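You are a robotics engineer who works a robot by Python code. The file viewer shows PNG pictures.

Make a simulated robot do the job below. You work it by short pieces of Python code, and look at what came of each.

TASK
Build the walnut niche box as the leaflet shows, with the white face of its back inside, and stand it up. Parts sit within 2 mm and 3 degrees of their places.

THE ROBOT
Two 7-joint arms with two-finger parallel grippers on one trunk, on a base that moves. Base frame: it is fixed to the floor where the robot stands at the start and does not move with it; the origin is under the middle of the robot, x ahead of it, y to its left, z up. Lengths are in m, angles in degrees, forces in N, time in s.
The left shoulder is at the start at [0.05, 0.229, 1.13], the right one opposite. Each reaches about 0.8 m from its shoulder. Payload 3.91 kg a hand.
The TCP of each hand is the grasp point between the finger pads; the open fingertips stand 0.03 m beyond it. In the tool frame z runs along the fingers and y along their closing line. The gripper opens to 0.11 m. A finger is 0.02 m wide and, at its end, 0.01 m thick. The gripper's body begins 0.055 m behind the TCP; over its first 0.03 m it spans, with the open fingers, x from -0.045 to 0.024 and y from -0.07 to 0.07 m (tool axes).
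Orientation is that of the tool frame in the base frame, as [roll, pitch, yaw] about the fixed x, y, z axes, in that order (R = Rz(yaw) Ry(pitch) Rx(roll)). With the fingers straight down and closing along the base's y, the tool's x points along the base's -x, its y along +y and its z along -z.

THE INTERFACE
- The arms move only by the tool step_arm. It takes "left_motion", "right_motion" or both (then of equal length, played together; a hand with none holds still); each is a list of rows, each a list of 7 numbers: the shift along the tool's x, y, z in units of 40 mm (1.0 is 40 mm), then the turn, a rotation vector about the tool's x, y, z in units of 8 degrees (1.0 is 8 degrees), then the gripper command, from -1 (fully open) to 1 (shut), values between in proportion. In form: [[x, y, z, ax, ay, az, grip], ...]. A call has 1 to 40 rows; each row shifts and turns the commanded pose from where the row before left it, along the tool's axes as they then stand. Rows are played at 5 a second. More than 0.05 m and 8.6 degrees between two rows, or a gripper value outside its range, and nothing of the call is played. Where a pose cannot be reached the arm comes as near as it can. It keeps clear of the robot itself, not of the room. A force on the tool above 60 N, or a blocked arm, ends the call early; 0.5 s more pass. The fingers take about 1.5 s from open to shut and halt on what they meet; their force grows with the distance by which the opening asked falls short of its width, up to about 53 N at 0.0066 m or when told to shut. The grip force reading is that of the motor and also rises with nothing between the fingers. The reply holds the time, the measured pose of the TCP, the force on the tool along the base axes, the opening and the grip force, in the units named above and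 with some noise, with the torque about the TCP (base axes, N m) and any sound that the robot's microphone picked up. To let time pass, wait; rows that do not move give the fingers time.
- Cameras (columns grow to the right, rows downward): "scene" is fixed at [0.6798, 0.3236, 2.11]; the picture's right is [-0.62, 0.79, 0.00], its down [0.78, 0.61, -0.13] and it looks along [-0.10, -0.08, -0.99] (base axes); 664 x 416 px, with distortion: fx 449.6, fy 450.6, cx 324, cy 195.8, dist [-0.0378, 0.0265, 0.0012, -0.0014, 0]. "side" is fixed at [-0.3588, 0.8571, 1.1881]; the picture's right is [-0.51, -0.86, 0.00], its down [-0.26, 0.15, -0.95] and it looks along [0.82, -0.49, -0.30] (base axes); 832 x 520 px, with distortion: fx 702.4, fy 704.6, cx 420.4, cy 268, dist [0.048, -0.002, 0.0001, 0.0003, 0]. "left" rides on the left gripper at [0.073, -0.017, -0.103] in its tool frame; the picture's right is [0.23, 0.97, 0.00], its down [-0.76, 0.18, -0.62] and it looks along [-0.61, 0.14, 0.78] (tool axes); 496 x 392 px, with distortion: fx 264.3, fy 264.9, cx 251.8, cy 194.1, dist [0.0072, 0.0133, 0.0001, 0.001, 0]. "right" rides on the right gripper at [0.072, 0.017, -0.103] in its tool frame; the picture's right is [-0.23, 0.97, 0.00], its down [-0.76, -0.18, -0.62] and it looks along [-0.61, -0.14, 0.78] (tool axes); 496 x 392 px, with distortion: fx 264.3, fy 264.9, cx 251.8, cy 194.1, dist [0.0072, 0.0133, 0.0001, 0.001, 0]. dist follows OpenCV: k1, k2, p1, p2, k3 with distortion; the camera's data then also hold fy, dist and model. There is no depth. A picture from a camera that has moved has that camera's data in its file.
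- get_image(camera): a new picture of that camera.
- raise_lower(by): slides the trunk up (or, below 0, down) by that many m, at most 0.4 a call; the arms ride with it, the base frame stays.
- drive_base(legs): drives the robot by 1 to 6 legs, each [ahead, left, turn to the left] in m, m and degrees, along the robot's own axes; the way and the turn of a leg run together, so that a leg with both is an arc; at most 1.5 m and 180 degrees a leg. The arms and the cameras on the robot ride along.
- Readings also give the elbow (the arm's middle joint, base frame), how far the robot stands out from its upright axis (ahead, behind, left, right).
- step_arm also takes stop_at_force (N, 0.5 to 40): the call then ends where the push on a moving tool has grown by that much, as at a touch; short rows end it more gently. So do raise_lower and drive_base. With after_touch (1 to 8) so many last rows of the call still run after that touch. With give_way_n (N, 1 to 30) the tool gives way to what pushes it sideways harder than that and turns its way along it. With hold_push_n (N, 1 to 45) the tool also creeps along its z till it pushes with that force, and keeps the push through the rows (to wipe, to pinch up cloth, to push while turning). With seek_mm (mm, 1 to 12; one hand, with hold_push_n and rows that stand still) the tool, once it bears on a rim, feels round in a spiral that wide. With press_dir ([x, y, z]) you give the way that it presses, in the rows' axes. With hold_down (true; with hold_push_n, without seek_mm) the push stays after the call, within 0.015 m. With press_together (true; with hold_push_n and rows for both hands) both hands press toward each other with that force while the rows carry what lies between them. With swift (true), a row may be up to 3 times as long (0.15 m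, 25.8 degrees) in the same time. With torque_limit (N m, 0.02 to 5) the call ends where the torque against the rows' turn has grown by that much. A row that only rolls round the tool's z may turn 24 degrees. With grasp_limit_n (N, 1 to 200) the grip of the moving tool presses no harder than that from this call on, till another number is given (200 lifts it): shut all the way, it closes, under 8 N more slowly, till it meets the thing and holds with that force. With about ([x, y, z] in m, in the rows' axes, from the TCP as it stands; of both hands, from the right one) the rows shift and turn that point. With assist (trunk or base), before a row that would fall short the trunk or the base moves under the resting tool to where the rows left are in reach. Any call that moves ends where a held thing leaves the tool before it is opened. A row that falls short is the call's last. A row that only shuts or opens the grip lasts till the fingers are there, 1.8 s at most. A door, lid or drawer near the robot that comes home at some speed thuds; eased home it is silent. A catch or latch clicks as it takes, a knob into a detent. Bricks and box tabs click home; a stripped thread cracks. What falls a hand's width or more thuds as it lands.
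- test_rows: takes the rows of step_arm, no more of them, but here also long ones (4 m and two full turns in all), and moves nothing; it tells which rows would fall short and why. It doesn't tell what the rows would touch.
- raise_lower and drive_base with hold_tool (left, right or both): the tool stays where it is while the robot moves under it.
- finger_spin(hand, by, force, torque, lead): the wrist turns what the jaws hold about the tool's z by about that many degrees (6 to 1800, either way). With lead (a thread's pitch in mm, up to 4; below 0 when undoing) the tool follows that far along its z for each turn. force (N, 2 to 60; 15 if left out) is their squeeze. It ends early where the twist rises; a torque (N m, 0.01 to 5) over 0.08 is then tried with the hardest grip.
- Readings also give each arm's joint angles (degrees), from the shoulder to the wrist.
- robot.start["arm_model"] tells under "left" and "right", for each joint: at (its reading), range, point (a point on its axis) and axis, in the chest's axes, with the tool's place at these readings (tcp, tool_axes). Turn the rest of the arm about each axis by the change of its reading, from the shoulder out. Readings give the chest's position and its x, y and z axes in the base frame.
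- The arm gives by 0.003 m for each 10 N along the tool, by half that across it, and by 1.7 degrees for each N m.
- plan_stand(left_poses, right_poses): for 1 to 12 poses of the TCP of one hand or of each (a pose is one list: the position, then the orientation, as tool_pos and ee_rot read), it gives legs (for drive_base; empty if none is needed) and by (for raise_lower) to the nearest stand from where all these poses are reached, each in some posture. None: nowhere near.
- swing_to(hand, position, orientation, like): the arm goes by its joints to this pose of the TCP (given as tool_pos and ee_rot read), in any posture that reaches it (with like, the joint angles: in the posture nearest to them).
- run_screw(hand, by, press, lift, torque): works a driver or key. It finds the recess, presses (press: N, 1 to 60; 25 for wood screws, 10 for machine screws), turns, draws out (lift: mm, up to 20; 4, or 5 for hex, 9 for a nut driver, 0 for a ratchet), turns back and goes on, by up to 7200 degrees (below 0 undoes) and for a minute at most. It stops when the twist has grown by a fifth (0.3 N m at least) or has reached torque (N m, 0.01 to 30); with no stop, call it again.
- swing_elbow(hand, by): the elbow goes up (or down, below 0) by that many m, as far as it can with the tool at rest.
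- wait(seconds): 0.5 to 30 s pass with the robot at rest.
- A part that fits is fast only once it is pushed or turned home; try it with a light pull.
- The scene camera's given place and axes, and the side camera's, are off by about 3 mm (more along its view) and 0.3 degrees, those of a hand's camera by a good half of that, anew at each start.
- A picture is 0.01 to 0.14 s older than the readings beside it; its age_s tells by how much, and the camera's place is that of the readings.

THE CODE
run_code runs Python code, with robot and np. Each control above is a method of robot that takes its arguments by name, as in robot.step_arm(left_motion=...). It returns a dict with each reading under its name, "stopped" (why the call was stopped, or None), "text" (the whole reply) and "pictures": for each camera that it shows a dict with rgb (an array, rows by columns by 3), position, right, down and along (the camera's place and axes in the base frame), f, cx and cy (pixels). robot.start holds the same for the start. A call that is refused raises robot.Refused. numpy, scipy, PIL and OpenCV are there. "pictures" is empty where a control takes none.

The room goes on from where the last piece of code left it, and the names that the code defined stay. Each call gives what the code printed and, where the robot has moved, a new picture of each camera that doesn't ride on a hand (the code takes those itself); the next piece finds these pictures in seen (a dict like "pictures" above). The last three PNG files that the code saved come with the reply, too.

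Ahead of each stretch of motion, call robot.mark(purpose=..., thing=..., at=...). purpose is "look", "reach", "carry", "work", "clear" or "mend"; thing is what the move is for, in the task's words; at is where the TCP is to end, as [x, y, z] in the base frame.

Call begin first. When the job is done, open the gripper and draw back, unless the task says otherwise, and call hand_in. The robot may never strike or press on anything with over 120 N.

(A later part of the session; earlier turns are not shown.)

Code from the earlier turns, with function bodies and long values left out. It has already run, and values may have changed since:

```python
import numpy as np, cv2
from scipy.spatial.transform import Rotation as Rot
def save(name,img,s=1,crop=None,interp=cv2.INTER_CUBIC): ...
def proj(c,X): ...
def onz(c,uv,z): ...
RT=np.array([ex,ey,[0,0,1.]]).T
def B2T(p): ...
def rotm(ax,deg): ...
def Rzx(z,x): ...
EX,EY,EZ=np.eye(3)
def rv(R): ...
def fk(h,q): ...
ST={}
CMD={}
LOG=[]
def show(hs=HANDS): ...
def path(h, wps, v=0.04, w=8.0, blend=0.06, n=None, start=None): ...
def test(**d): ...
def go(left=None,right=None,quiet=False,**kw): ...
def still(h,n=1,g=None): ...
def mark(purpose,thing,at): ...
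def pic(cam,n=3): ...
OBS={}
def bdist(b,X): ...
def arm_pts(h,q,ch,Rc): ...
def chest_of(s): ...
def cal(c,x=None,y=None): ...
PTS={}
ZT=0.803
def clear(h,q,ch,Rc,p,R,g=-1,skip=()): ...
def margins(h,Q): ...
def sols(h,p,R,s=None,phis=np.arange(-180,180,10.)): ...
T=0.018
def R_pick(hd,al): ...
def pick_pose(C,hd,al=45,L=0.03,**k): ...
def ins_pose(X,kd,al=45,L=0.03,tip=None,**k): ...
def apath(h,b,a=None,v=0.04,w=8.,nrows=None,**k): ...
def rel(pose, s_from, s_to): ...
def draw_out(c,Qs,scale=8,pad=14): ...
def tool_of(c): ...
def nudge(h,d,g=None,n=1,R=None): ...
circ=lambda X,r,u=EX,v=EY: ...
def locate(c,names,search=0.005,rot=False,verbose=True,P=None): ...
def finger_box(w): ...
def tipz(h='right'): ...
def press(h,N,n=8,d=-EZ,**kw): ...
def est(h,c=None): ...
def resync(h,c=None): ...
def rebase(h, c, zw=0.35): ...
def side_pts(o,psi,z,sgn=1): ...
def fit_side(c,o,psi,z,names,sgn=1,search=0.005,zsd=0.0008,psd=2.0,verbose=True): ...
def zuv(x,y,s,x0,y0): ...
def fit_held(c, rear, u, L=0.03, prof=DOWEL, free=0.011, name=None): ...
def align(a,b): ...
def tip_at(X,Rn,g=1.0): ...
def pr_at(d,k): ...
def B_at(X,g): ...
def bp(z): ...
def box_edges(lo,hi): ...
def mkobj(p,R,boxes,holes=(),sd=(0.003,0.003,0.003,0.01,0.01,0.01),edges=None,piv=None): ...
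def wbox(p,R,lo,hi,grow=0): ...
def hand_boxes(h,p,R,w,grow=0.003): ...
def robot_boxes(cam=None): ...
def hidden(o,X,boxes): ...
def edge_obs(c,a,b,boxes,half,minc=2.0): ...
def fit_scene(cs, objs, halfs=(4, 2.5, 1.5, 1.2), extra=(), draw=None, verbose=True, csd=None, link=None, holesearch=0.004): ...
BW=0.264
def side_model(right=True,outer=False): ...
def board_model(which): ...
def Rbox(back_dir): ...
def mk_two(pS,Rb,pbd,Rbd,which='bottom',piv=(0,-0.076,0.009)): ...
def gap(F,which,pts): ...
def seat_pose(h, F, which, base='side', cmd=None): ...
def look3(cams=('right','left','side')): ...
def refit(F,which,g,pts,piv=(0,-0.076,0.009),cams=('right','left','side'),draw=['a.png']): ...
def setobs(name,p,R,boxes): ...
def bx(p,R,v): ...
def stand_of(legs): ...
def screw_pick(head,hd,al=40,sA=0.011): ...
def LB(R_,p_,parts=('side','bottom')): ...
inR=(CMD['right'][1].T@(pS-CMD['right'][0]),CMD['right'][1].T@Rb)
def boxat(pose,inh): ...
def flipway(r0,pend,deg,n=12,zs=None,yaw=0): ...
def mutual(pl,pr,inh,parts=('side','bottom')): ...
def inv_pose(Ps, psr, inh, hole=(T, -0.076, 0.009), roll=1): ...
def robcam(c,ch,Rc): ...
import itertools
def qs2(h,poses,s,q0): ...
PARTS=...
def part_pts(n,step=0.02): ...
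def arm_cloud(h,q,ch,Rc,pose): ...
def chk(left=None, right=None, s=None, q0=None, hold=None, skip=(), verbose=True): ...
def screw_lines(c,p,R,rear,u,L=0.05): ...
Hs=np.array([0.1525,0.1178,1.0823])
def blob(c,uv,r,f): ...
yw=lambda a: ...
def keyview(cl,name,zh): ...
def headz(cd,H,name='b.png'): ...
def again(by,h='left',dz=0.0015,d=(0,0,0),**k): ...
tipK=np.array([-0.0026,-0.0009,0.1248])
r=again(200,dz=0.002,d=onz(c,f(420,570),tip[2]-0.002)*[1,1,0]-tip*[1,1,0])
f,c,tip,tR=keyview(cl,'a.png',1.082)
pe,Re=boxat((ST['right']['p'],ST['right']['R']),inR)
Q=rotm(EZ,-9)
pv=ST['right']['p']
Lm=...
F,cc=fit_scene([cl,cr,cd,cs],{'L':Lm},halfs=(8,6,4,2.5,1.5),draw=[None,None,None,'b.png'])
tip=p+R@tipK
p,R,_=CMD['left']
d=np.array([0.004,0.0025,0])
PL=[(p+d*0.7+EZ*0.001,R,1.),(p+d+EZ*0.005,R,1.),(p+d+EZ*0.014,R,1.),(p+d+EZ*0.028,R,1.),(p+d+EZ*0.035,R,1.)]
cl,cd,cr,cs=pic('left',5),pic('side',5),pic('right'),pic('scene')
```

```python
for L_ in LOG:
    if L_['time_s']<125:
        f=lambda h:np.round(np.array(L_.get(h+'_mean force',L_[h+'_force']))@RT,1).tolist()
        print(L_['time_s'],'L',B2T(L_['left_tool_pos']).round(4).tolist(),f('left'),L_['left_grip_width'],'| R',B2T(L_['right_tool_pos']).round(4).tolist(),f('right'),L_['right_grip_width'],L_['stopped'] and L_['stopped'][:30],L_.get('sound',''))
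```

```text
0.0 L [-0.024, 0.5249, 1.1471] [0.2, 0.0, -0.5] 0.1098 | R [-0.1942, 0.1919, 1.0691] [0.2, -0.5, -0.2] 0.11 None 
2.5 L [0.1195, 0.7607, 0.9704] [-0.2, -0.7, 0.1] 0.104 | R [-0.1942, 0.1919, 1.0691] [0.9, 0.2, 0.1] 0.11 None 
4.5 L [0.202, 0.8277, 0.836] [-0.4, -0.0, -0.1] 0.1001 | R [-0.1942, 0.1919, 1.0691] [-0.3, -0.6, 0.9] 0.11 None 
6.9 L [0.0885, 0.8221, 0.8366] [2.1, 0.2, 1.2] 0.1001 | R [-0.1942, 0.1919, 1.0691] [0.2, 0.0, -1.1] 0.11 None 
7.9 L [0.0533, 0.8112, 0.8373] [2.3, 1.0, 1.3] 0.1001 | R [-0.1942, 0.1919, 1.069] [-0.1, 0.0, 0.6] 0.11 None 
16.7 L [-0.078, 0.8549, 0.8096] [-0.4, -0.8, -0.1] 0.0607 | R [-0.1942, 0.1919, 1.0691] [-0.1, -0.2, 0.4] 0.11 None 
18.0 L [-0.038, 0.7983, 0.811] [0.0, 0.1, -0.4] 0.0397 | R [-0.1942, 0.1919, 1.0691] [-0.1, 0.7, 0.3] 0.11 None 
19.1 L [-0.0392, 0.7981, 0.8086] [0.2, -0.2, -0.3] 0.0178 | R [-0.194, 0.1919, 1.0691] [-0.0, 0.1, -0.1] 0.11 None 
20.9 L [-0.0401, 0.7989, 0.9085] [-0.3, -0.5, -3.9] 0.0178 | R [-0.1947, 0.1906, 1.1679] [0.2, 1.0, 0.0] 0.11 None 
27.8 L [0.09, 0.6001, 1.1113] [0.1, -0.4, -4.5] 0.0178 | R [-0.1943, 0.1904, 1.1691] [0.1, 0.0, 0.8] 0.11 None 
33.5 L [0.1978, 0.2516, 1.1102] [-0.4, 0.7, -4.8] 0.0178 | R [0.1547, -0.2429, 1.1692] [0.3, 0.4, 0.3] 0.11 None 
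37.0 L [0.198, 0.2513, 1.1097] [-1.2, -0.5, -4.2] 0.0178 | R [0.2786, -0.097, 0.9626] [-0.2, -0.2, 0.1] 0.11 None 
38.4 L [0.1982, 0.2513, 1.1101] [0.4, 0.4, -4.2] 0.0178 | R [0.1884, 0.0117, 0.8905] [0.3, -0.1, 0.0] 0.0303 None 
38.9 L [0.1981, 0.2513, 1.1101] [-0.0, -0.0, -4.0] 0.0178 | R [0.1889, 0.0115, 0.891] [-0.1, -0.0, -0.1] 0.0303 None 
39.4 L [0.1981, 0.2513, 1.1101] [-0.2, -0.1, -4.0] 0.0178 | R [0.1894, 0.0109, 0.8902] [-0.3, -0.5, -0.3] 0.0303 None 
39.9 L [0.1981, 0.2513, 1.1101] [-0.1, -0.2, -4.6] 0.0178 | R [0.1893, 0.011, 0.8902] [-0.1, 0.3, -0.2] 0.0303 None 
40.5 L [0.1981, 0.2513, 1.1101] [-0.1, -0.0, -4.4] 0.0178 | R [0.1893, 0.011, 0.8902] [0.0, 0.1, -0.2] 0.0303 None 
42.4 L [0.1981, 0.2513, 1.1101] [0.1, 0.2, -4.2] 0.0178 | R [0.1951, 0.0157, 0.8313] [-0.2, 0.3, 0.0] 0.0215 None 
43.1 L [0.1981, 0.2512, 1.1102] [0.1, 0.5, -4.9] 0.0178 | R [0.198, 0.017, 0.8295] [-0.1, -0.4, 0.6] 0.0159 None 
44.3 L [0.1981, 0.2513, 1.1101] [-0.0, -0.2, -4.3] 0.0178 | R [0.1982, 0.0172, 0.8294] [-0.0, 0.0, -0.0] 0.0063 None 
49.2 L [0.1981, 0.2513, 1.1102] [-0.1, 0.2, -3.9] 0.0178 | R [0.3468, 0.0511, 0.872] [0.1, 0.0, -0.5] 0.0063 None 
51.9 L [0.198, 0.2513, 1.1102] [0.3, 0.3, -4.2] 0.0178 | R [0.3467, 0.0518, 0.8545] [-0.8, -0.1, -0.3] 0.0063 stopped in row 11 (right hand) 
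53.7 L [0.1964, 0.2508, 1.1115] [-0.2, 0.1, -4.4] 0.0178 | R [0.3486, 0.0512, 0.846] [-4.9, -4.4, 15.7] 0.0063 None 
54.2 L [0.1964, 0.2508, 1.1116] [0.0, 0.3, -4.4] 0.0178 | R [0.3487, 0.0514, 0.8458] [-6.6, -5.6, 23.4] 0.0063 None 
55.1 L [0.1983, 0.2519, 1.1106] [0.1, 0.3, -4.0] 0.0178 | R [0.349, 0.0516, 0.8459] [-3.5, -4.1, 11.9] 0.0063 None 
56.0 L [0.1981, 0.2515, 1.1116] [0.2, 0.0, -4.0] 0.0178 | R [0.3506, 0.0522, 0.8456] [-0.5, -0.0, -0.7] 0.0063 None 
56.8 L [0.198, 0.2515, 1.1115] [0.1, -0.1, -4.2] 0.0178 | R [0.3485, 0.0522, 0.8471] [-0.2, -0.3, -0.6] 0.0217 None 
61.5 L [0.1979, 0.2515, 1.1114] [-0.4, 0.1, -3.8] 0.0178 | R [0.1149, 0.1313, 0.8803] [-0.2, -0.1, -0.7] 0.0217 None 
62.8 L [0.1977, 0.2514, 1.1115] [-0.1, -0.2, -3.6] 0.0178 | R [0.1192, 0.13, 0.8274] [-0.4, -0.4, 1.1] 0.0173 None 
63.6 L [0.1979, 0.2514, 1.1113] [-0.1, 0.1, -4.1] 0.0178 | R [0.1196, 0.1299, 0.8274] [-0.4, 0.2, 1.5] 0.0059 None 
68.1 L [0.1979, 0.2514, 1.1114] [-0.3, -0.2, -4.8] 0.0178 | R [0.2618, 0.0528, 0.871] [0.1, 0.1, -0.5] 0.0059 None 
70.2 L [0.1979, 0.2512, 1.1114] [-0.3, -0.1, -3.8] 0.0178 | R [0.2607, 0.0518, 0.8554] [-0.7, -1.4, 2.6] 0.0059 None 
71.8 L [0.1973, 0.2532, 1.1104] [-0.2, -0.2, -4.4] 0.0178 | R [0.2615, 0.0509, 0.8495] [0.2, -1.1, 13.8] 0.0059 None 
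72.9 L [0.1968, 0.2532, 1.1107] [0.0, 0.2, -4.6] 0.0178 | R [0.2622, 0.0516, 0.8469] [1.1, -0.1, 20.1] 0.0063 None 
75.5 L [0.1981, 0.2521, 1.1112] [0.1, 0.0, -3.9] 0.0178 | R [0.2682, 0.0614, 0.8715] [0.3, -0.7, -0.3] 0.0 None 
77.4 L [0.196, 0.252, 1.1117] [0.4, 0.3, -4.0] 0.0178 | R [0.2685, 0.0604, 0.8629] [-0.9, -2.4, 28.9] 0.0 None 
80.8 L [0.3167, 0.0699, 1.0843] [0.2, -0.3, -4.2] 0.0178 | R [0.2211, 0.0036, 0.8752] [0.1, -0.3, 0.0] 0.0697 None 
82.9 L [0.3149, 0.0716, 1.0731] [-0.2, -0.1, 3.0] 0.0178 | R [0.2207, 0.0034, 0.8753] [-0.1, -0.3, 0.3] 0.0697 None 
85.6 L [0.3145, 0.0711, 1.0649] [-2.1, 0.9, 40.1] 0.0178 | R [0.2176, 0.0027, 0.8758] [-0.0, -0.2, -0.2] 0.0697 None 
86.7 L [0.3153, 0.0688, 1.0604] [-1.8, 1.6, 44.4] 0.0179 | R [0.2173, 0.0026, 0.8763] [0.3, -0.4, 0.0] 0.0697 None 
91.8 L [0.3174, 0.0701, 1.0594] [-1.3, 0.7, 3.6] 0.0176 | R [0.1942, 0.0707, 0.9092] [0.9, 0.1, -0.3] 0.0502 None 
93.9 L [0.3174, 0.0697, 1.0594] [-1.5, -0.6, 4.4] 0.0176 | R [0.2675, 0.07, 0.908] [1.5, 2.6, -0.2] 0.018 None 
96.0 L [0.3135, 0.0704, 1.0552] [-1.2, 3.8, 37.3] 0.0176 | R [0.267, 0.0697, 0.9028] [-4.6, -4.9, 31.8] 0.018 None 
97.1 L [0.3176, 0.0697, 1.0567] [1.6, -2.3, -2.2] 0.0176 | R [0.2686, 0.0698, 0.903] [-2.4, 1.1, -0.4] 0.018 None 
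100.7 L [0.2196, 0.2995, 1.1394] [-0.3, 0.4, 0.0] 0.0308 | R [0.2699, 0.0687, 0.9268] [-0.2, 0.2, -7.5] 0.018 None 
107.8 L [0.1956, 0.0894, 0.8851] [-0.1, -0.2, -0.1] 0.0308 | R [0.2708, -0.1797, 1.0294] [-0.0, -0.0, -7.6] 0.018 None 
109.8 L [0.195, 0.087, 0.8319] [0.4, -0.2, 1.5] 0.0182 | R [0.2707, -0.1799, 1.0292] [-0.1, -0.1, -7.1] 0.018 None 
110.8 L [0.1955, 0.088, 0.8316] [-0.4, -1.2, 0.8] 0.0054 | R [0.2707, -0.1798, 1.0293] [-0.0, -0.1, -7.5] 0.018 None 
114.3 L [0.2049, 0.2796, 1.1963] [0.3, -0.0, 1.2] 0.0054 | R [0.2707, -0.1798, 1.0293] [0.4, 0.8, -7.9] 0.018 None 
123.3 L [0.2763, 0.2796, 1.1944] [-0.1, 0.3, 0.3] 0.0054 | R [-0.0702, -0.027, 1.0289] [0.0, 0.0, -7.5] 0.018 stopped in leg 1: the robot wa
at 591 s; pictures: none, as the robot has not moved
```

```python
pe,Re=boxat((ST['right']['p'],ST['right']['R']),inR)
Lm=mkobj(pe,Re,[PARTS['side'],PARTS['bottom']],holes=[((T,-0.065,0.191),(1,0,0),0.005)],piv=(T,-0.076,0.009),sd=(0.004,0.004,0.001,0.01,0.01,0.03))
F,cc=fit_scene([cl,cr,cd,cs],{'L':Lm},halfs=(6,4,2.5,1.5))
tpR,tRR=tool_of(cal(cr)); tpR=tpR+cc[1]['position']-cal(cr)['position']
pm=(2*tpR+ST['right']['p'])/3; Rm=Rot.from_matrix([tRR,ST['right']['R']]).mean().as_matrix()
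print('old',inR[0],rv(inR[1])); inR_new=(Rm.T@(F['L'][0]-pm),Rm.T@F['L'][1]); print('new',inR_new[0],rv(inR_new[1]),rv(inR_new[1]@inR[1].T))
def Lpose(O,psi): return np.array([O[0],O[1],ZT+T]),Rbox(psi+180)
def hand_for(boxpose,inh): R=boxpose[1]@inh[1].T; return boxpose[0]-R@inh[0],R
def okq(h,p,R,s,g=1.,skip=(),mm=0.015,br=None):
    Q=sols(h,p,R,s); ch,Rc=chest_of(s); out=[]
    if not len(Q): return None
    for q,m in zip(Q,margins(h,Q)):
        if m<6 or q[1]>88 or q[0]<-20 or (br is not None and np.sign(q[5])!=br): continue
        W=fk(h,q[:7])[2]; ua,fa,wr=arm_pts(h,q[:7],ch,Rc)
        if np.linalg.norm((np.vstack([ua[3:],fa,wr])-ch)[:,:2],axis=1).min()<0.2: continue
        cl_=clear(h,q[:7],ch,Rc,p,R,g,skip)
        if cl_['arm'][0]>mm: out.append((min(m,30)+100*min(cl_['arm'][0],0.06),round(m),q[:7].round(0).tolist(),cl_['arm']))
    return max(out)[1:] if out else None
LP=Lpose((0.155,0.135),-58); setobs('L',*LP,[PARTS['side'],PARTS['bottom']]); print([k for k in OBS])
print([bx(*LP,v).round(3) for v in ((0,0,0),(0,-0.14,0),(0,0,0.2),(0,-0.14,0.2))])
setL=hand_for(LP,inR_new); print(setL[0])
for z in (1.23,1.13,1.05): print('set',z,okq('right',*setL,(-0.228,0.575,-68,z)))
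for s in [(-0.228,0.30,-60,1.13),(-0.228,0.30,-70,1.13),(-0.228,0.34,-75,1.13),(-0.2,0.32,-65,1.08),(-0.228,0.27,-60,1.08)]:
    print(s)
    for nm,hd in (('d1',-44),('d2',-87)): print('  ',nm,okq('left',*pick_pose(PTS[nm],hd,sA=0.004),s))
    for k in (-30,-60): print('   ins',k,okq('left',*ins_pose(bx(*LP,(0,-0.098,0.191)),k,sA=0.004),s))
    for hd in (0,20): R=R_pick(hd,40); print('   push',hd,okq('left',np.array([0.545,0.362,0.806])-R@[0,0,0.03],R,s))
```

```text
L moved [ 3.3 -0.5  0.5] [1.01 0.43 0.27] sd [0.5 0.5 0.5] [0.1  0.08 0.05]
 cams [('left', [-2.6, 2.3, -1.2]), ('right', [3.6, -3.0, 1.7]), ('side', [-0.8, 0.4, -0.8]), ('scene', [-0.9, 0.7, -0.5])]
 fits [('left', 'L', 32, 0.6), ('right', 'L', 42, 0.3), ('side', 'L', 32, 0.5), ('scene', 'L', 9, 0.7)]
old [-0.0853  0.0078 -0.0249] [  -0.0015 -127.5771  126.9785]
new [-0.0877  0.0089 -0.021 ] [   1.6641 -127.0977  126.8101] [-0.1397  1.0694  0.4355]
['table', 'wall', 'wall2', 'sill', 'window', 'rack', 'drivers', 'leaflet', 'foot', 'sideL', 'back', 'rail', 'top', 's2', 's3', 'L', 'L1']
[array([0.155, 0.135, 0.818]), array([0.229, 0.016, 0.818]), array([0.325, 0.241, 0.818]), array([0.399, 0.122, 0.818])]
[0.1751 0.1208 0.9055]
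set 1.23 None
set 1.13 None
set 1.05 (6, [70.0, -17.0, -93.0, 63.0, -20.0, -72.0, -84.0], (0.039, 'w:back'))
(-0.228, 0.3, -60, 1.13)
   d1 (44, [64.0, 67.0, -84.0, 69.0, -120.0, 29.0, 37.0], (0.056, 'w:rail'))
   d2 (45, [74.0, 65.0, -102.0, 53.0, -31.0, 38.0, -72.0], (0.056, 'w:top'))
   ins -30 (17, [-10.0, 84.0, -17.0, 127.0, 20.0, -64.0, 90.0], (0.057, 'f:L1'))
   ins -60 (15, [106.0, 0.0, 132.0, 121.0, 138.0, 76.0, 41.0], (0.017, 'f:L1'))
   push 0 None
   push 20 (19, [99.0, 16.0, 128.0, 93.0, 132.0, 19.0, -68.0], (0.035, 'u:L1'))
(-0.228, 0.3, -70, 1.13)
   d1 (41, [71.0, 83.0, -100.0, 77.0, 57.0, -22.0, -131.0], (0.056, 'w:rail'))
   d2 (57, [61.0, 82.0, -90.0, 62.0, -29.0, 36.0, -75.0], (0.056, 'w:top'))
   ins -30 None
   ins -60 (17, [111.0, 19.0, 130.0, 125.0, 133.0, 76.0, 31.0], (0.045, 'f:L1'))
   push 0 None
   push 20 (23, [99.0, 29.0, 124.0, 96.0, 138.0, 25.0, -75.0], (0.024, 'u:L1'))
(-0.228, 0.34, -75, 1.13)
   d1 (43, [65.0, 85.0, -95.0, 75.0, 57.0, -22.0, -129.0], (0.056, 'w:rail'))
   d2 (58, [51.0, 83.0, -81.0, 60.0, -28.0, 35.0, -73.0], (0.056, 'w:top'))
   ins -30 None
   ins -60 (17, [152.0, 49.0, 130.0, 124.0, 132.0, 41.0, -3.0], (0.087, 'w:L'))
   push 0 None
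   push 20 (24, [99.0, 31.0, 123.0, 96.0, 136.0, 23.0, -72.0], (0.025, 'u:L1'))
(-0.2, 0.32, -65, 1.08)
   d1 (39, [71.0, 78.0, -88.0, 83.0, 55.0, -36.0, -133.0], (0.036, 'f:leaflet'))
   d2 (60, [69.0, 78.0, -87.0, 71.0, -53.0, 37.0, -52.0], (0.021, 'f:leaflet'))
   ins -30 (7, [-20.0, 51.0, 17.0, 137.0, 20.0, -88.0, 57.0], (0.024, 'u:back'))
   ins -60 (12, [127.0, 9.0, 134.0, 132.0, 131.0, 64.0, 30.0], (0.068, 'f:L1'))
   push 0 None
   push 20 (26, [107.0, 15.0, 121.0, 105.0, 130.0, 23.0, -68.0], (0.016, 'u:L1'))
(-0.228, 0.27, -60, 1.08)
   d1 (48, [73.0, 75.0, -89.0, 77.0, -116.0, 32.0, 35.0], (0.056, 'w:rail'))
   d2 (33, [90.0, 73.0, -114.0, 63.0, -33.0, 40.0, -68.0], (0.055, 'f:leaflet'))
   ins -30 None
   ins -60 (15, [126.0, 12.0, 132.0, 126.0, 123.0, 65.0, 31.0], (0.063, 'f:L1'))
   push 0 None
   push 20 (21, [112.0, 21.0, 126.0, 98.0, 129.0, 17.0, -78.0], (0.036, 'u:L1'))
at 591 s; pictures: none, as the robot has not moved
```

```python
def top_grip(beta,dx=0.03,dy=0.035):
    # tool pose in the box frame for a grip at the top's front free corner; beta: pitch below level when upright
    b=np.radians(beta); z=np.array([np.sin(b),np.cos(b),0]); x=np.array([-np.cos(b),np.sin(b),0])
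    return np.array([-BW+dy,-0.122+dx,0.191]),Rzx(z,x)
def inbox(bp_,g): return bp_[0]+bp_[1]@g[0],bp_[1]@g[1]
def top_flat(c,yend,yaw=0):
    # box frame while the top lies flat, inner face up, groove at +X, its joint end at +Y
    R=rotm(EZ,yaw)@np.array([EY,EX,-EZ]).T; return np.array([c,yend,ZT+0.009])-R@np.array([-BW,-0.061,0.191]),R
edgeL=(np.array([-0.09,-0.03,0.191]),Rzx([0,-1,0],[-1,0,0]))
TF=top_flat(0.569,-0.085)
for psi,O in ((-58,(0.155,0.135)),(-70,(0.15,0.145)),(-80,(0.15,0.16))):
    LP=Lpose(O,psi); setobs('L',*LP,[PARTS['side'],PARTS['bottom']]); print('PSI',psi,[bx(*LP,v)[:2].round(3).tolist() for v in ((0,-0.14,0),(0,0,0.2),(0,-0.14,0.2))])
    for s in [(-0.228,0.27,20),(-0.228,0.27,35),(-0.27,0.15,15),(-0.27,0.1,0)]:
        print(' ',s)
        for beta in (20,45):
            g=top_grip(beta)
            print('    b',beta,'pick',okq('right',*inbox(TF,g),s+(0.98,),skip=('top',),mm=0.005),'place',okq('right',*inbox(LP,g),s+(1.12,),skip=('top',)))
        print('    left',okq('left',*inbox(LP,edgeL),s+(1.12,)))
```

```text
PSI -58 [[0.229, 0.016], [0.325, 0.241], [0.399, 0.122]]
  (-0.228, 0.27, 20)
    b 20 pick (66, [30.0, 66.0, -35.0, 68.0, 38.0, 13.0, -57.0], (0.042, 'w:table')) place (16, [106.0, 48.0, -128.0, 51.0, 2.0, 99.0, -107.0], (0.046, 'f:L1'))
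    b 45 pick (34, [76.0, 61.0, -113.0, 36.0, 43.0, 59.0, -30.0], (0.091, 'w:table')) place (24, [113.0, 51.0, -119.0, 62.0, -27.0, 91.0, -96.0], (0.07, 'f:L1'))
    left (20, [61.0, -3.0, -86.0, 59.0, 7.0, 18.0, -126.0], (0.043, 'w:back'))
  (-0.228, 0.27, 35)
    b 20 pick None place (18, [93.0, 80.0, -95.0, 69.0, -19.0, 97.0, -95.0], (0.045, 'f:L1'))
    b 45 pick (47, [48.0, 86.0, -87.0, 49.0, 46.0, 60.0, -36.0], (0.088, 'u:L1')) place (22, [127.0, 79.0, -124.0, 77.0, 141.0, -93.0, 93.0], (0.061, 'f:L1'))
    left None
  (-0.27, 0.15, 15)
    b 20 pick (56, [70.0, 49.0, -89.0, 58.0, -78.0, -19.0, 75.0], (0.042, 'w:table')) place None
    b 45 pick (22, [79.0, 37.0, -123.0, 24.0, 55.0, 51.0, -31.0], (0.091, 'w:table')) place (7, [99.0, 9.0, -133.0, 9.0, -4.0, 105.0, -102.0], (0.032, 'f:L1'))
    left (36, [68.0, 13.0, -92.0, 57.0, 16.0, 31.0, -125.0], (0.043, 'w:back'))
  (-0.27, 0.1, 0)
    b 20 pick (23, [80.0, 9.0, -120.0, 25.0, -82.0, -23.0, 106.0], (0.042, 'w:table')) place None
    b 45 pick None place None
    left (63, [48.0, 40.0, -63.0, 77.0, -13.0, 27.0, -108.0], (0.043, 'w:back'))
PSI -70 [[0.198, 0.013], [0.338, 0.213], [0.386, 0.082]]
  (-0.228, 0.27, 20)
    b 20 pick (66, [30.0, 66.0, -35.0, 68.0, 38.0, 13.0, -57.0], (0.042, 'w:table')) place (27, [99.0, 63.0, -106.0, 64.0, -13.0, 88.0, -95.0], (0.077, 'f:L1'))
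    b 45 pick (34, [76.0, 61.0, -113.0, 36.0, 43.0, 59.0, -30.0], (0.078, 'u:L1')) place (30, [112.0, 62.0, -113.0, 71.0, -34.0, 85.0, -84.0], (0.088, 'f:L1'))
    left (9, [66.0, -14.0, -94.0, 37.0, 6.0, 39.0, -117.0], (0.041, 'f:leaflet'))
  (-0.228, 0.27, 35)
    b 20 pick None place (25, [-8.0, 85.0, 12.0, 77.0, -26.0, 90.0, -86.0], (0.073, 'f:L1'))
    b 45 pick (47, [48.0, 86.0, -87.0, 49.0, 46.0, 60.0, -36.0], (0.064, 'u:L1')) place (19, [20.0, 84.0, -3.0, 84.0, 127.0, -96.0, 108.0], (0.062, 'f:L1'))
    left None
  (-0.27, 0.15, 15)
    b 20 pick (56, [70.0, 49.0, -89.0, 58.0, -78.0, -19.0, 75.0], (0.042, 'w:table')) place (29, [99.0, 32.0, -118.0, 41.0, 3.0, 86.0, -98.0], (0.084, 'f:L1'))
    b 45 pick (22, [79.0, 37.0, -123.0, 24.0, 55.0, 51.0, -31.0], (0.091, 'w:table')) place (31, [103.0, 32.0, -106.0, 47.0, -31.0, 84.0, -83.0], (0.09, 'f:L1'))
    left (23, [69.0, 0.0, -91.0, 34.0, 4.0, 52.0, -114.0], (0.041, 'w:leaflet'))
  (-0.27, 0.1, 0)
    b 20 pick (23, [80.0, 9.0, -120.0, 25.0, -82.0, -23.0, 106.0], (0.042, 'w:table')) place None
    b 45 pick None place None
    left (57, [60.0, 34.0, -77.0, 64.0, -3.0, 43.0, -112.0], (0.041, 'w:leaflet'))
PSI -80 [[0.174, 0.022], [0.347, 0.195], [0.371, 0.057]]
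  (-0.228, 0.27, 20)
    b 20 pick (66, [30.0, 66.0, -35.0, 68.0, 38.0, 13.0, -57.0], (0.042, 'w:table')) place (36, [88.0, 73.0, -88.0, 75.0, -21.0, 79.0, -87.0], (0.106, 'f:L1'))
    b 45 pick (34, [76.0, 61.0, -113.0, 36.0, 43.0, 59.0, -30.0], (0.07, 'u:L1')) place (34, [106.0, 70.0, -100.0, 80.0, -43.0, 81.0, -72.0], (0.103, 'f:L1'))
    left None
  (-0.228, 0.27, 35)
    b 20 pick None place (26, [-20.0, 71.0, 40.0, 85.0, -41.0, 89.0, -72.0], (0.082, 'u:L1'))
    b 45 pick (47, [-6.0, 80.0, -15.0, 49.0, 23.0, 55.0, -27.0], (0.064, 'u:L1')) place (22, [140.0, 19.0, 122.0, 90.0, 57.0, 93.0, -147.0], (0.11, 'u:L1'))
    left None
  (-0.27, 0.15, 15)
    b 20 pick (56, [70.0, 49.0, -89.0, 58.0, -78.0, -19.0, 75.0], (0.042, 'w:table')) place (44, [92.0, 46.0, -96.0, 60.0, -16.0, 71.0, -86.0], (0.126, 'f:L1'))
    b 45 pick (22, [79.0, 37.0, -123.0, 24.0, 55.0, 51.0, -31.0], (0.091, 'w:table')) place (39, [100.0, 42.0, -97.0, 62.0, -42.0, 76.0, -70.0], (0.118, 'f:L1'))
    left None
  (-0.27, 0.1, 0)
    b 20 pick (23, [80.0, 9.0, -120.0, 25.0, -82.0, -23.0, 106.0], (0.042, 'w:table')) place (18, [95.0, 2.0, -128.0, 20.0, 18.0, 85.0, -95.0], (0.089, 'f:L1'))
    b 45 pick None place (16, [101.0, -2.0, -126.0, 18.0, -8.0, 85.0, -85.0], (0.084, 'f:L1'))
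    left (47, [68.0, 26.0, -90.0, 49.0, 4.0, 58.0, -114.0], (0.022, 'w:leaflet'))
at 591 s; pictures: none, as the robot has not moved
```

```python
LP=Lpose((0.155,0.14),-62); setobs('L',*LP,[PARTS['side'],PARTS['bottom']])
H1,H3=bx(*LP,(0,-0.032,0.191)),bx(*LP,(0,-0.098,0.191)); print(H1,H3)
def seq_eval(h,wps,s,q0,skip=(),verbose=False):
    # wps: list of pose lists; returns summary with clearances
    ch,Rc=chest_of(s); q=q0; out=[]
    for P in wps:
        r=qs2(h,P,s,q)
        if r is None: return None
        wc=min((clear(h,qq,ch,Rc,p[0],p[1],p[2],skip)['arm'] for qq,p in list(zip(r['Q'],P))[::2]+[(r['q'],P[-1])]))
        out.append((r['m'],r['j2'],r['jump'],r['tr'],wc,r['q'].round(0).tolist())); q=r['q']
    return out
res=[]
for s in [(-0.228,0.30,-60,1.13),(-0.228,0.34,-62,1.13),(-0.228,0.38,-68,1.13),(-0.2,0.36,-60,1.10),(-0.2,0.32,-52,1.10)]:
    a=pick_pose(PTS['d1'],-44,sA=0.004)+(0.9,); b=pick_pose(PTS['d2'],-87,sA=0.004)+(0.9,)
    Q=sols('left',a[0],a[1],s,np.arange(-180,180,15.)); Q=Q[(margins('left',Q)>20)&(Q[:,1]<85)&(Q[:,0]>50)&(Q[:,0]<100)&(Q[:,2]<0)]
    for br in (1,-1):
        Qb=Q[np.sign(Q[:,5])==br]
        if not len(Qb): continue
        q0=Qb[np.argmin(np.abs(Qb[:,0]-75)),:7]
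        for k in (-75,-100,-125):
            i1=ins_pose(H3,k,sA=0.004)+(0.9,); i2=ins_pose(H1,k,sA=0.004)+(0.9,)
            for w1,w2,w3 in itertools.product((0,1),repeat=3):
                P=[apath('left',i1,a=a,way=w1,up=0.12),apath('left',b,a=i1,way=w2,up=0.12),apath('left',i2,a=b,way=w3,up=0.12)]
                if sum(map(len,P))>100: continue
                o=seq_eval('left',P,s,q0)
                if o: res.append((min(x[0] for x in o),max(x[1] for x in o),max(x[2] for x in o),sum(x[3] for x in o),min(x[4] for x in o),s,k,(w1,w2,w3),q0.round(0).tolist(),[x[5] for x in o]))
res.sort(key=lambda r:r[3])
for r in [r for r in res if r[0]>10 and r[4][0]>0.01][:14]: print(r)
```

```text
[0.3387 0.2014 0.8183] [0.3697 0.1431 0.8183]
(18, 100, 8, 413, (0.013, 'u:foot'), (-0.2, 0.32, -52, 1.1), -75, (0, 0, 0), [74.0, 54.0, -90.0, 69.0, 57.0, -35.0, -139.0], [[54.0, 85.0, -73.0, 116.0, 66.0, -30.0, 17.0], [58.0, 51.0, -56.0, 55.0, 102.0, -50.0, 131.0], [37.0, 98.0, -65.0, 126.0, 61.0, -20.0, 23.0]])
(16, 106, 10, 415, (0.011, 'f:leaflet'), (-0.2, 0.36, -60, 1.1), -75, (0, 0, 0), [73.0, 61.0, -90.0, 70.0, 55.0, -36.0, -134.0], [[56.0, 92.0, -78.0, 118.0, 60.0, -27.0, 27.0], [56.0, 59.0, -60.0, 58.0, 107.0, -46.0, 134.0], [43.0, 104.0, -74.0, 128.0, 48.0, -19.0, 39.0]])
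(22, 109, 15, 425, (0.041, 'f:leaflet'), (-0.228, 0.34, -62, 1.13), -75, (0, 0, 0), [83.0, 62.0, -113.0, 64.0, 65.0, -22.0, -133.0], [[61.0, 95.0, -90.0, 112.0, 67.0, -18.0, 18.0], [54.0, 60.0, -62.0, 49.0, 119.0, -46.0, 120.0], [48.0, 106.0, -86.0, 121.0, 50.0, -10.0, 33.0]])
(21, 112, 13, 426, (0.038, 'f:leaflet'), (-0.228, 0.38, -68, 1.13), -75, (0, 0, 0), [82.0, 65.0, -113.0, 63.0, 64.0, -23.0, -131.0], [[63.0, 98.0, -93.0, 112.0, 60.0, -18.0, 27.0], [53.0, 64.0, -63.0, 48.0, 123.0, -43.0, 121.0], [55.0, 108.0, -93.0, 122.0, 40.0, -12.0, 45.0]])
(21, 112, 15, 427, (0.047, 'f:leaflet'), (-0.228, 0.3, -60, 1.13), -75, (0, 0, 0), [84.0, 65.0, -115.0, 69.0, 63.0, -21.0, -133.0], [[62.0, 99.0, -92.0, 114.0, 75.0, -16.0, 7.0], [53.0, 64.0, -64.0, 53.0, 122.0, -45.0, 118.0], [48.0, 109.0, -88.0, 122.0, 70.0, -6.0, 10.0]])
(36, 108, 10, 430, (0.018, 'w:leaflet'), (-0.228, 0.3, -60, 1.13), -100, (0, 0, 0), [84.0, 65.0, -115.0, 69.0, -117.0, 21.0, 47.0], [[63.0, 94.0, -91.0, 98.0, -43.0, 34.0, 109.0], [54.0, 64.0, -65.0, 53.0, -57.0, 45.0, -62.0], [43.0, 105.0, -81.0, 107.0, -25.0, 29.0, 91.0]])
(36, 105, 10, 441, (0.018, 'w:leaflet'), (-0.228, 0.34, -62, 1.13), -100, (0, 0, 0), [83.0, 62.0, -113.0, 64.0, -115.0, 22.0, 47.0], [[63.0, 92.0, -89.0, 97.0, -47.0, 32.0, 115.0], [55.0, 60.0, -63.0, 49.0, -61.0, 45.0, -60.0], [44.0, 103.0, -79.0, 107.0, -31.0, 26.0, 99.0]])
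(36, 108, 10, 444, (0.018, 'w:leaflet'), (-0.228, 0.38, -68, 1.13), -100, (0, 0, 0), [82.0, 65.0, -113.0, 63.0, -116.0, 23.0, 49.0], [[63.0, 95.0, -91.0, 97.0, -45.0, 29.0, 116.0], [53.0, 64.0, -64.0, 48.0, -57.0, 43.0, -60.0], [44.0, 106.0, -82.0, 107.0, -26.0, 23.0, 96.0]])
(30, 103, 10, 454, (0.011, 'f:leaflet'), (-0.2, 0.36, -60, 1.1), -100, (0, 0, 0), [73.0, 61.0, -90.0, 70.0, -125.0, 36.0, 46.0], [[59.0, 89.0, -79.0, 103.0, -62.0, 34.0, 133.0], [57.0, 60.0, -61.0, 58.0, -72.0, 45.0, -47.0], [45.0, 101.0, -73.0, 114.0, -51.0, 26.0, 122.0]])
(16, 106, 11, 455, (0.013, 'f:leaflet'), (-0.2, 0.36, -60, 1.1), -75, (1, 0, 0), [73.0, 61.0, -90.0, 70.0, -125.0, 36.0, 46.0], [[61.0, 92.0, -83.0, 118.0, -120.0, 27.0, -153.0], [59.0, 60.0, -65.0, 58.0, -70.0, 44.0, -47.0], [40.0, 104.0, -71.0, 128.0, -133.0, 18.0, -139.0]])
(32, 95, 10, 458, (0.018, 'w:leaflet'), (-0.2, 0.32, -52, 1.1), -100, (0, 0, 0), [74.0, 54.0, -90.0, 69.0, -123.0, 35.0, 41.0], [[61.0, 82.0, -77.0, 101.0, -64.0, 38.0, 131.0], [60.0, 52.0, -61.0, 55.0, -75.0, 49.0, -49.0], [51.0, 94.0, -73.0, 112.0, -57.0, 33.0, 124.0]])
(32, 96, 10, 473, (0.017, 'f:leaflet'), (-0.2, 0.32, -52, 1.1), -100, (0, 1, 1), [74.0, 54.0, -90.0, 69.0, 57.0, -35.0, -139.0], [[57.0, 82.0, -74.0, 101.0, 116.0, -39.0, -48.0], [60.0, 52.0, -61.0, 55.0, 105.0, -49.0, 131.0], [37.0, 95.0, -61.0, 112.0, 125.0, -32.0, -57.0]])
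(30, 102, 10, 476, (0.011, 'f:leaflet'), (-0.2, 0.36, -60, 1.1), -100, (0, 1, 1), [73.0, 61.0, -90.0, 70.0, 55.0, -36.0, -134.0], [[59.0, 89.0, -78.0, 103.0, 118.0, -34.0, -47.0], [57.0, 60.0, -63.0, 58.0, 109.0, -45.0, 133.0], [54.0, 101.0, -80.0, 114.0, 126.0, -28.0, -56.0]])
(30, 108, 10, 481, (0.018, 'w:leaflet'), (-0.228, 0.38, -68, 1.13), -100, (0, 1, 1), [82.0, 65.0, -113.0, 63.0, 64.0, -23.0, -131.0], [[67.0, 95.0, -95.0, 97.0, 134.0, -30.0, -64.0], [53.0, 64.0, -64.0, 48.0, 123.0, -43.0, 121.0], [75.0, 106.0, -105.0, 107.0, 134.0, -28.0, -67.0]])
at 591 s; pictures: none, as the robot has not moved
```

```python
inR=(inR_new[0]*0.5+inR[0]*0.5,inR_new[1]); HL=('right',inR,('side','bottom'))
for k_ in ('L','L1'): OBS.pop(k_)
tp,tR=tool_of(cal(cl)); CMD['left']=((tp+ST['left']['p'])/2+[-0.001,0,0],ST['left']['R'].copy(),1.)
tipK=np.array([0.0,0.002,0.1248]); RH=np.array([0.5911,0.613,0.871])
Rr=yw(-96.5); aK=(RH+EZ*0.014-Rr@tipK-[0.002,0,0],Rr,1.)
w=[(np.array([0.35,0.18,1.245]),yw(-80)),(np.array([0.52,0.38,1.20]),yw(-90)),(np.array([0.55,0.585,1.10]),yw(-95)),(aK[0]+[-0.005,0,0.03],Rr),aK]
PL=path('left',w,blend=0.06,v=0.045)
tips=np.array([p[0]+p[1]@tipK for p in PL]); print(min((bdist(OBS[o],tips).min(),o) for o in ('drivers','leaflet','rack')))
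cR=CMD['right']; R0=cR[1]; pend=cR[0]+np.array([-0.02,-0.015,0.05])
fl=[(cR[0]+EZ*0.02,R0,1.)]+[(cR[0]+EZ*0.035+(pend-cR[0]-EZ*0.035)*f_,R0@rotm(EZ,-180*f_),1.) for f_ in np.linspace(0,1,7)[1:]]
PR=still('right',7)+path('right',fl,v=0.02,w=8,blend=0.01)
chk(left=PL,right=PR,hold=HL); test(left=PL,right=PR)
```

```text
(np.float64(0.010000000000000009), 'rack')
  left n 32 err 0.0000 margin 11 jump 9 j2max 92 q [ 103.   87. -114.   38.  -81.   84.  -77.] el [0.3  0.69 1.23]
  right n 32 err 0.0000 margin 22 jump 7 j2max 4 q [  66.    4. -101.   88.  -30.  -67.  -76.] el [-0.32  0.18  1.1 ]
   {'l-arm': (0.095, ('fore', 'leaflet', 31)), 'l-hand': (0.068, ('hand', 'drivers', 19)), 'l-finger': (0.036, ('finger', 'drivers', 19)), 'r-arm': (0.106, ('wrist', 'back', 6)), 'r-hand': (0.06, ('hand', 'back', 0)), 'r-finger': (0.144, ('finger', 'back', 0)), 'l-r': (0.214, ('finger', 'hand', 0)), 'load-table': (-0.006, ('bottom', 'table', 0)), 'load-obs': (0.019, ('bottom', 's2', 9)), 'load-trunk': (0.344, ('side', 29)), 'load-l': (0.13, ('side', 'finger', 0)), 'load-r': (0.06, ('bottom', 'wrist', 0))}
test(32 rows): every row is in reach
at 591 s; pictures: scene, side
```

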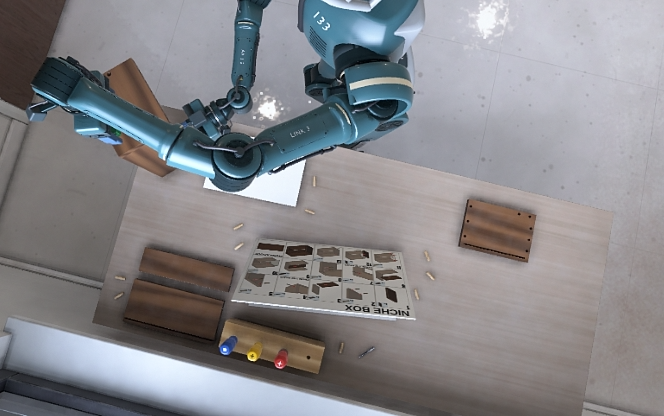

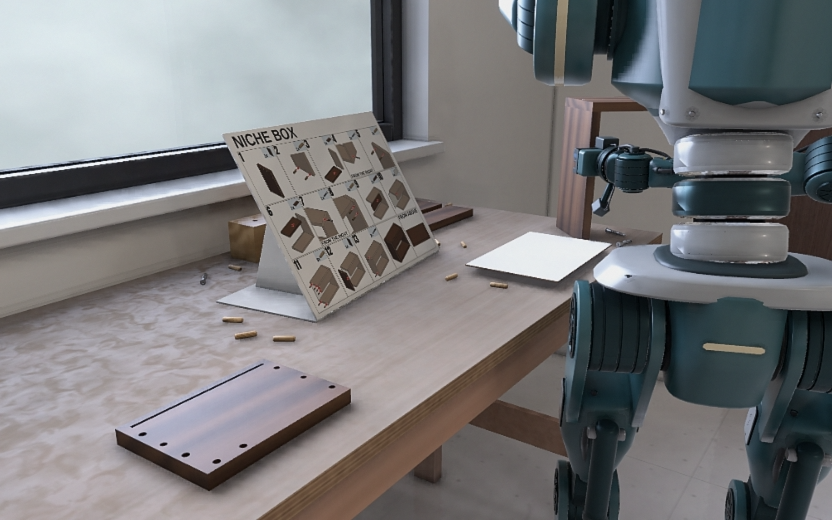

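```python
w=[(np.array([0.36,0.17,1.245]),yw(-80)),(np.array([0.53,0.38,1.20]),yw(-90)),(np.array([0.568,0.59,1.12]),yw(-95)),(aK[0]+[-0.003,0,0.03],Rr),aK]
PL=path('left',w,blend=0.06,v=0.04)
tips=np.array([p[0]+p[1]@tipK for p in PL]); print([(round(bdist(OBS[o],tips).min(),3),o) for o in ('drivers','leaflet','rack')])
chk(left=PL,right=PR,hold=HL)
if test(left=PL,right=PR):
    mark('carry','hex key',aK[0])
    go(left=PL,right=PR+[PR[-1]]*2)
    cl=pic('left',4); c=cal(cl); tp,tR=tool_of(c); tip=tp+tR@tipK; print(tip,CMD['left'][0]+CMD['left'][1]@tipK)
    save('a.png',draw_out(c,[proj(c,circ(tip,0.002)),proj(c,circ(np.r_[tip[:2],0.871],0.0055))],scale=16,pad=16))
```

```text
[(np.float64(0.013), 'drivers'), (np.float64(0.06), 'leaflet'), (np.float64(0.01), 'rack')]
  left n 32 err 0.0000 margin 11 jump 10 j2max 89 q [ 104.   87. -114.   38.  -81.   84.  -77.] el [0.3  0.69 1.23]
  right n 32 err 0.0000 margin 22 jump 7 j2max 4 q [  66.    4. -101.   88.  -30.  -67.  -76.] el [-0.32  0.18  1.1 ]
   {'l-arm': (0.095, ('fore', 'leaflet', 31)), 'l-hand': (0.068, ('hand', 'drivers', 21)), 'l-finger': (0.036, ('finger', 'drivers', 21)), 'r-arm': (0.106, ('wrist', 'back', 6)), 'r-hand': (0.06, ('hand', 'back', 0)), 'r-finger': (0.144, ('finger', 'back', 0)), 'l-r': (0.214, ('finger', 'hand', 0)), 'load-table': (-0.006, ('bottom', 'table', 0)), 'load-obs': (0.019, ('bottom', 's2', 9)), 'load-trunk': (0.344, ('side', 29)), 'load-l': (0.129, ('side', 'finger', 0)), 'load-r': (0.06, ('bottom', 'wrist', 0))}
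test(32 rows): every row is in reach
t 599.4 stopped None chest [-0.2275  0.5749  1.2293] head -68.2 {'left_mean force': [0.23, 0.09, -0.82], 'right_mean force': [0.07, -0.09, -7.54], "left joints allow a turn about the tool's z of": [90.0, -240.0], "right joints allow a turn about the tool's z of": [260.0, -140.0], 'stops so far': 1}
  left p [0.5894 0.613  1.0118] z [ 0.001  0.005 -1.   ] x [-0.113 -0.994 -0.005] err mm [-1.7  0.2  2. ] deg [ 0.3 -0.   0. ]
     F [-0.1  0.3 -1.4] M [ 0.03 -0.01  0.01] w 0.0765 gf 52.7 q [ 107.   88. -117.   40.  -82.   84.  -76.] el [0.304 0.7   1.228]
  right p [0.0956 0.1388 1.0238] z [ 0.71  -0.704 -0.002] x [-0.001 -0.003  1.   ] err mm [ 0.6  1.4 -0.4] deg [ 0.2 -0.1 -0. ]
     F [-0.2 -0.  -7.2] M [0.03 0.51 0.  ] w 0.0176 gf 53.4 q [  87.   -5. -126.   89.  -13.  -76.  -53.] el [-0.265  0.173  1.199]
[0.589  0.6136 0.8851] [0.5891 0.613  0.885 ]
at 599 s; pictures: scene, side, a.png
```

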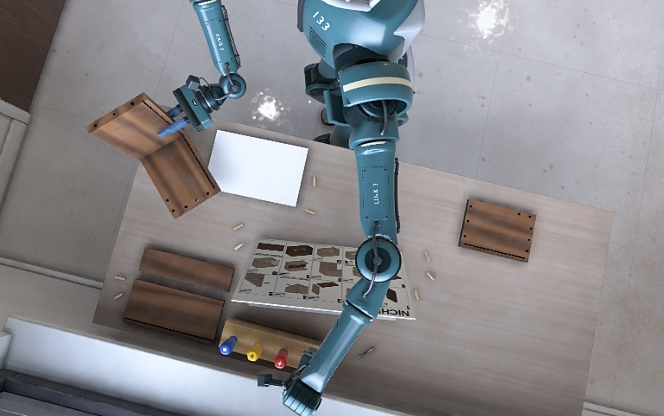

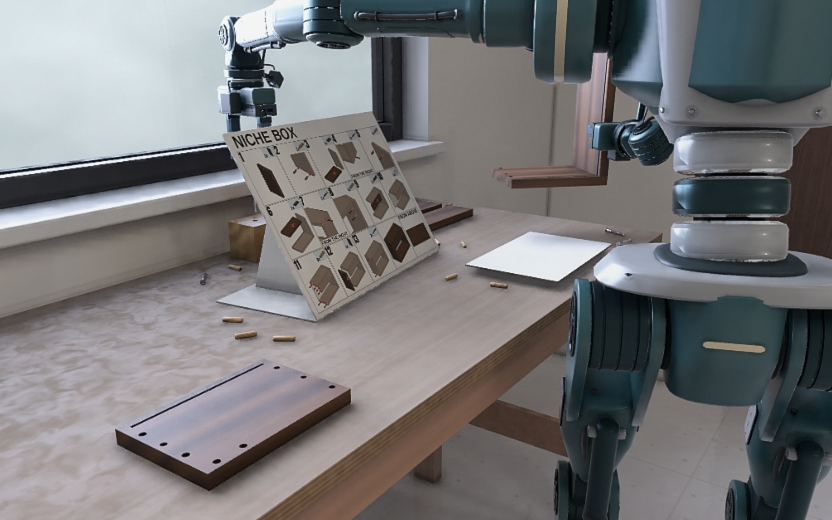

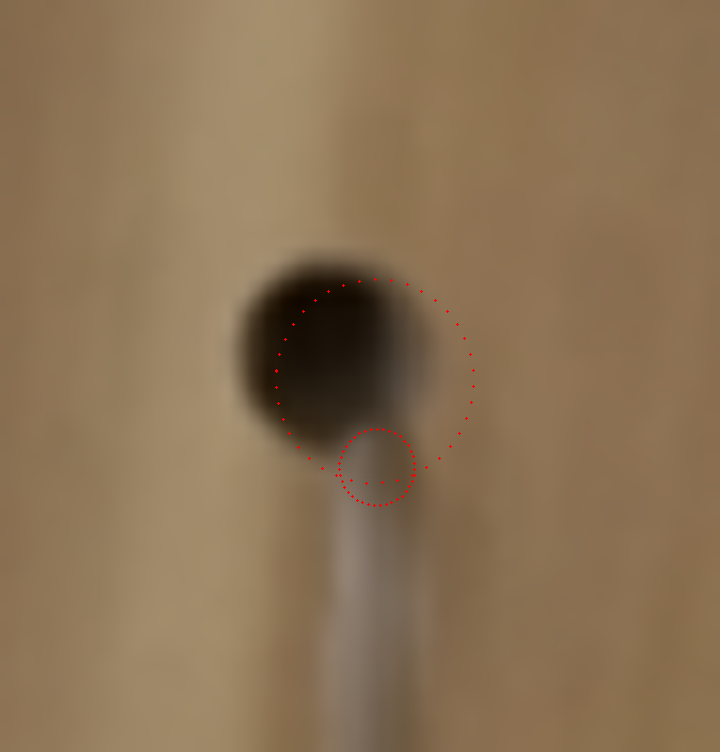

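```python
c0=CMD['left']; p0=c0[0]+[0.0019,-0.0012,0]
PL=[(p0-EZ*d,c0[1],1.) for d in (0.004,0.012,0.022,0.034,0.046,0.058,0.068,0.074,0.077)]
mark('carry','hex key',PL[-1][0])
r=go(left=PL+[PL[-1]],stop_at_force=6)
cl=pic('left',3); save('a.png',cl['rgb'],2)
```

```text
t 603.0 stopped None chest [-0.2277  0.5753  1.2293] head -68.2 {"left joints allow a turn about the tool's z of": [90.0, -250.0], 'stops so far': 1}
  left p [0.5911 0.6124 0.9324] z [-0.003  0.009 -1.   ] x [-0.111 -0.994 -0.009] err mm [-1.8  0.8 -0.4] deg [0.5 0.1 0.1]
     F [0.9 2.7 0.9] M [ 0.12  0.03 -0.01] w 0.0765 gf 52.8 q [  85.   81. -122.   32.  -59.   71.  -82.] el [0.309 0.664 1.213]
at 603 s; pictures: scene, side, a.png
```

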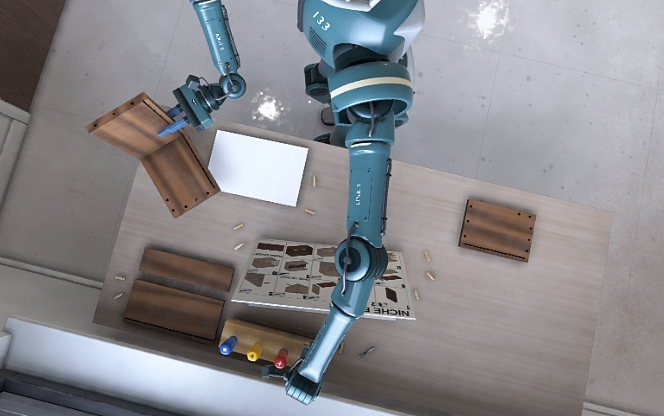

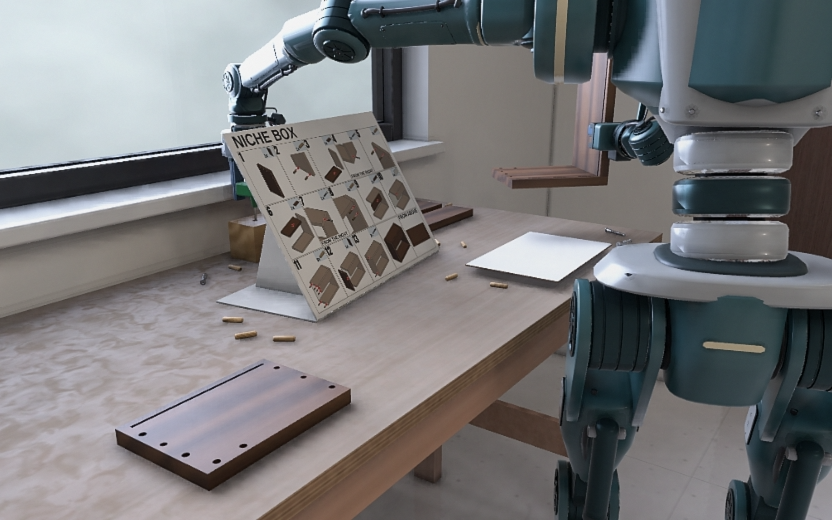

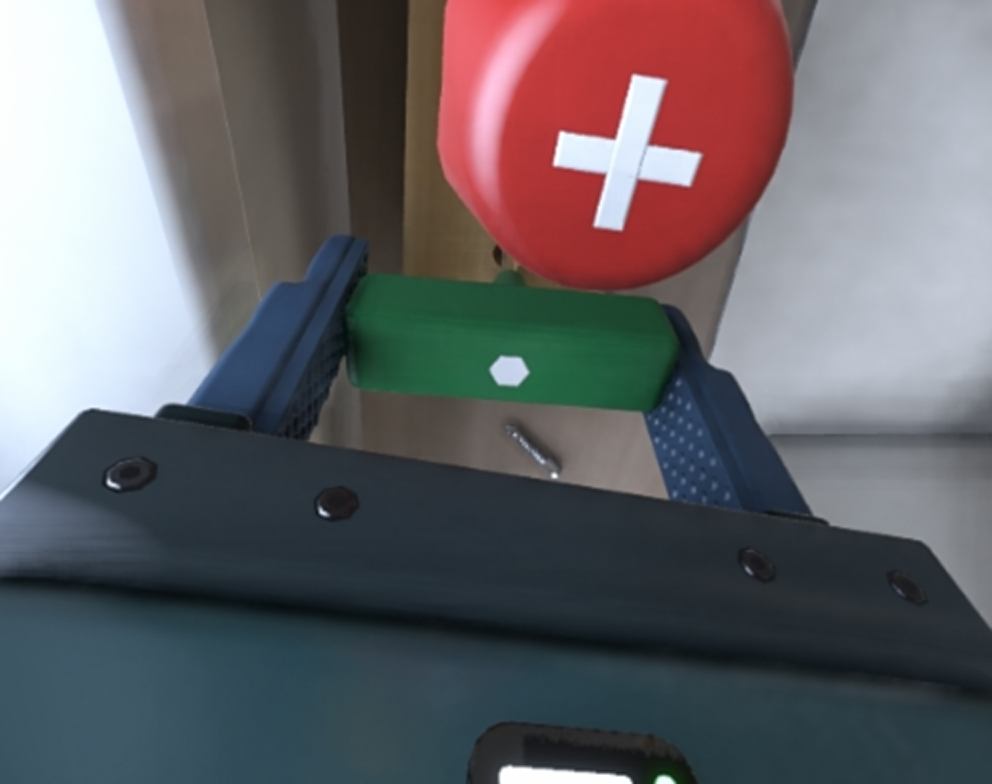

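```python
LP=Lpose((0.155,0.14),-62); setL=hand_for(LP,inR)+(1.,); print(setL[0],[bx(*LP,v)[:2].round(3).tolist() for v in ((0,-0.14,0),(0,0,0.2),(0,-0.14,0.2))])
sC=(-0.2,0.32,-50,1.10)
for sG in [(-0.228,0.575,-68,1.10),(-0.228,0.57,-55,1.10),(-0.228,0.52,-50,1.10),(-0.22,0.47,-45,1.10),(-0.22,0.42,-35,1.10)]:
    r0=rel(CMD['right'],None,sG)
    P=apath('right',setL,a=r0,outa=[0,0,0.02],inb=[0,0,0.04]); print(sG,r0[0].round(3))
    print('   ',seq_eval('right',[P],sG,ST['right']['q']),okq('right',setL[0],setL[1],sG))
```

```text
[0.1744 0.1225 0.9043] [[0.221, 0.016], [0.332, 0.234], [0.397, 0.11]]
(-0.228, 0.575, -68, 1.1) [0.096 0.138 0.895]
    [(2, -5, 16, 41, (0.038, 'w:back'), [60.0, -21.0, -90.0, 53.0, -31.0, -71.0, -82.0])] None
(-0.228, 0.57, -55, 1.1) [0.186 0.217 0.895]
    [(18, -2, 6, 29, (0.036, 'w:back'), [71.0, -5.0, -103.0, 71.0, -14.0, -87.0, -74.0])] (19, [60.0, -4.0, -88.0, 70.0, -29.0, -83.0, -85.0], (0.038, 'w:back'))
(-0.228, 0.52, -50, 1.1) [0.215 0.205 0.895]
    [(18, -1, 6, 30, (0.036, 'f:back'), [69.0, -3.0, -101.0, 79.0, -16.0, -97.0, -76.0])] (21, [59.0, -2.0, -89.0, 79.0, -29.0, -93.0, -86.0], (0.038, 'w:back'))
(-0.22, 0.47, -45, 1.1) [0.249 0.194 0.895]
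    [(13, 1, 13, 55, (0.035, 'f:back'), [49.0, -1.0, -81.0, 86.0, -41.0, -99.0, -95.0])] (19, [44.0, -2.0, -76.0, 86.0, 133.0, 96.0, 82.0], (0.035, 'f:back'))
(-0.22, 0.42, -35, 1.1) [0.29  0.23  0.895]
    [(12, 5, 17, 77, (0.022, 'f:back'), [29.0, -2.0, -63.0, 93.0, -65.0, -96.0, -108.0])] (20, [29.0, -2.0, -63.0, 93.0, 115.0, 95.0, 72.0], (0.022, 'f:back'))
at 603 s; pictures: none, as the robot has not moved
```

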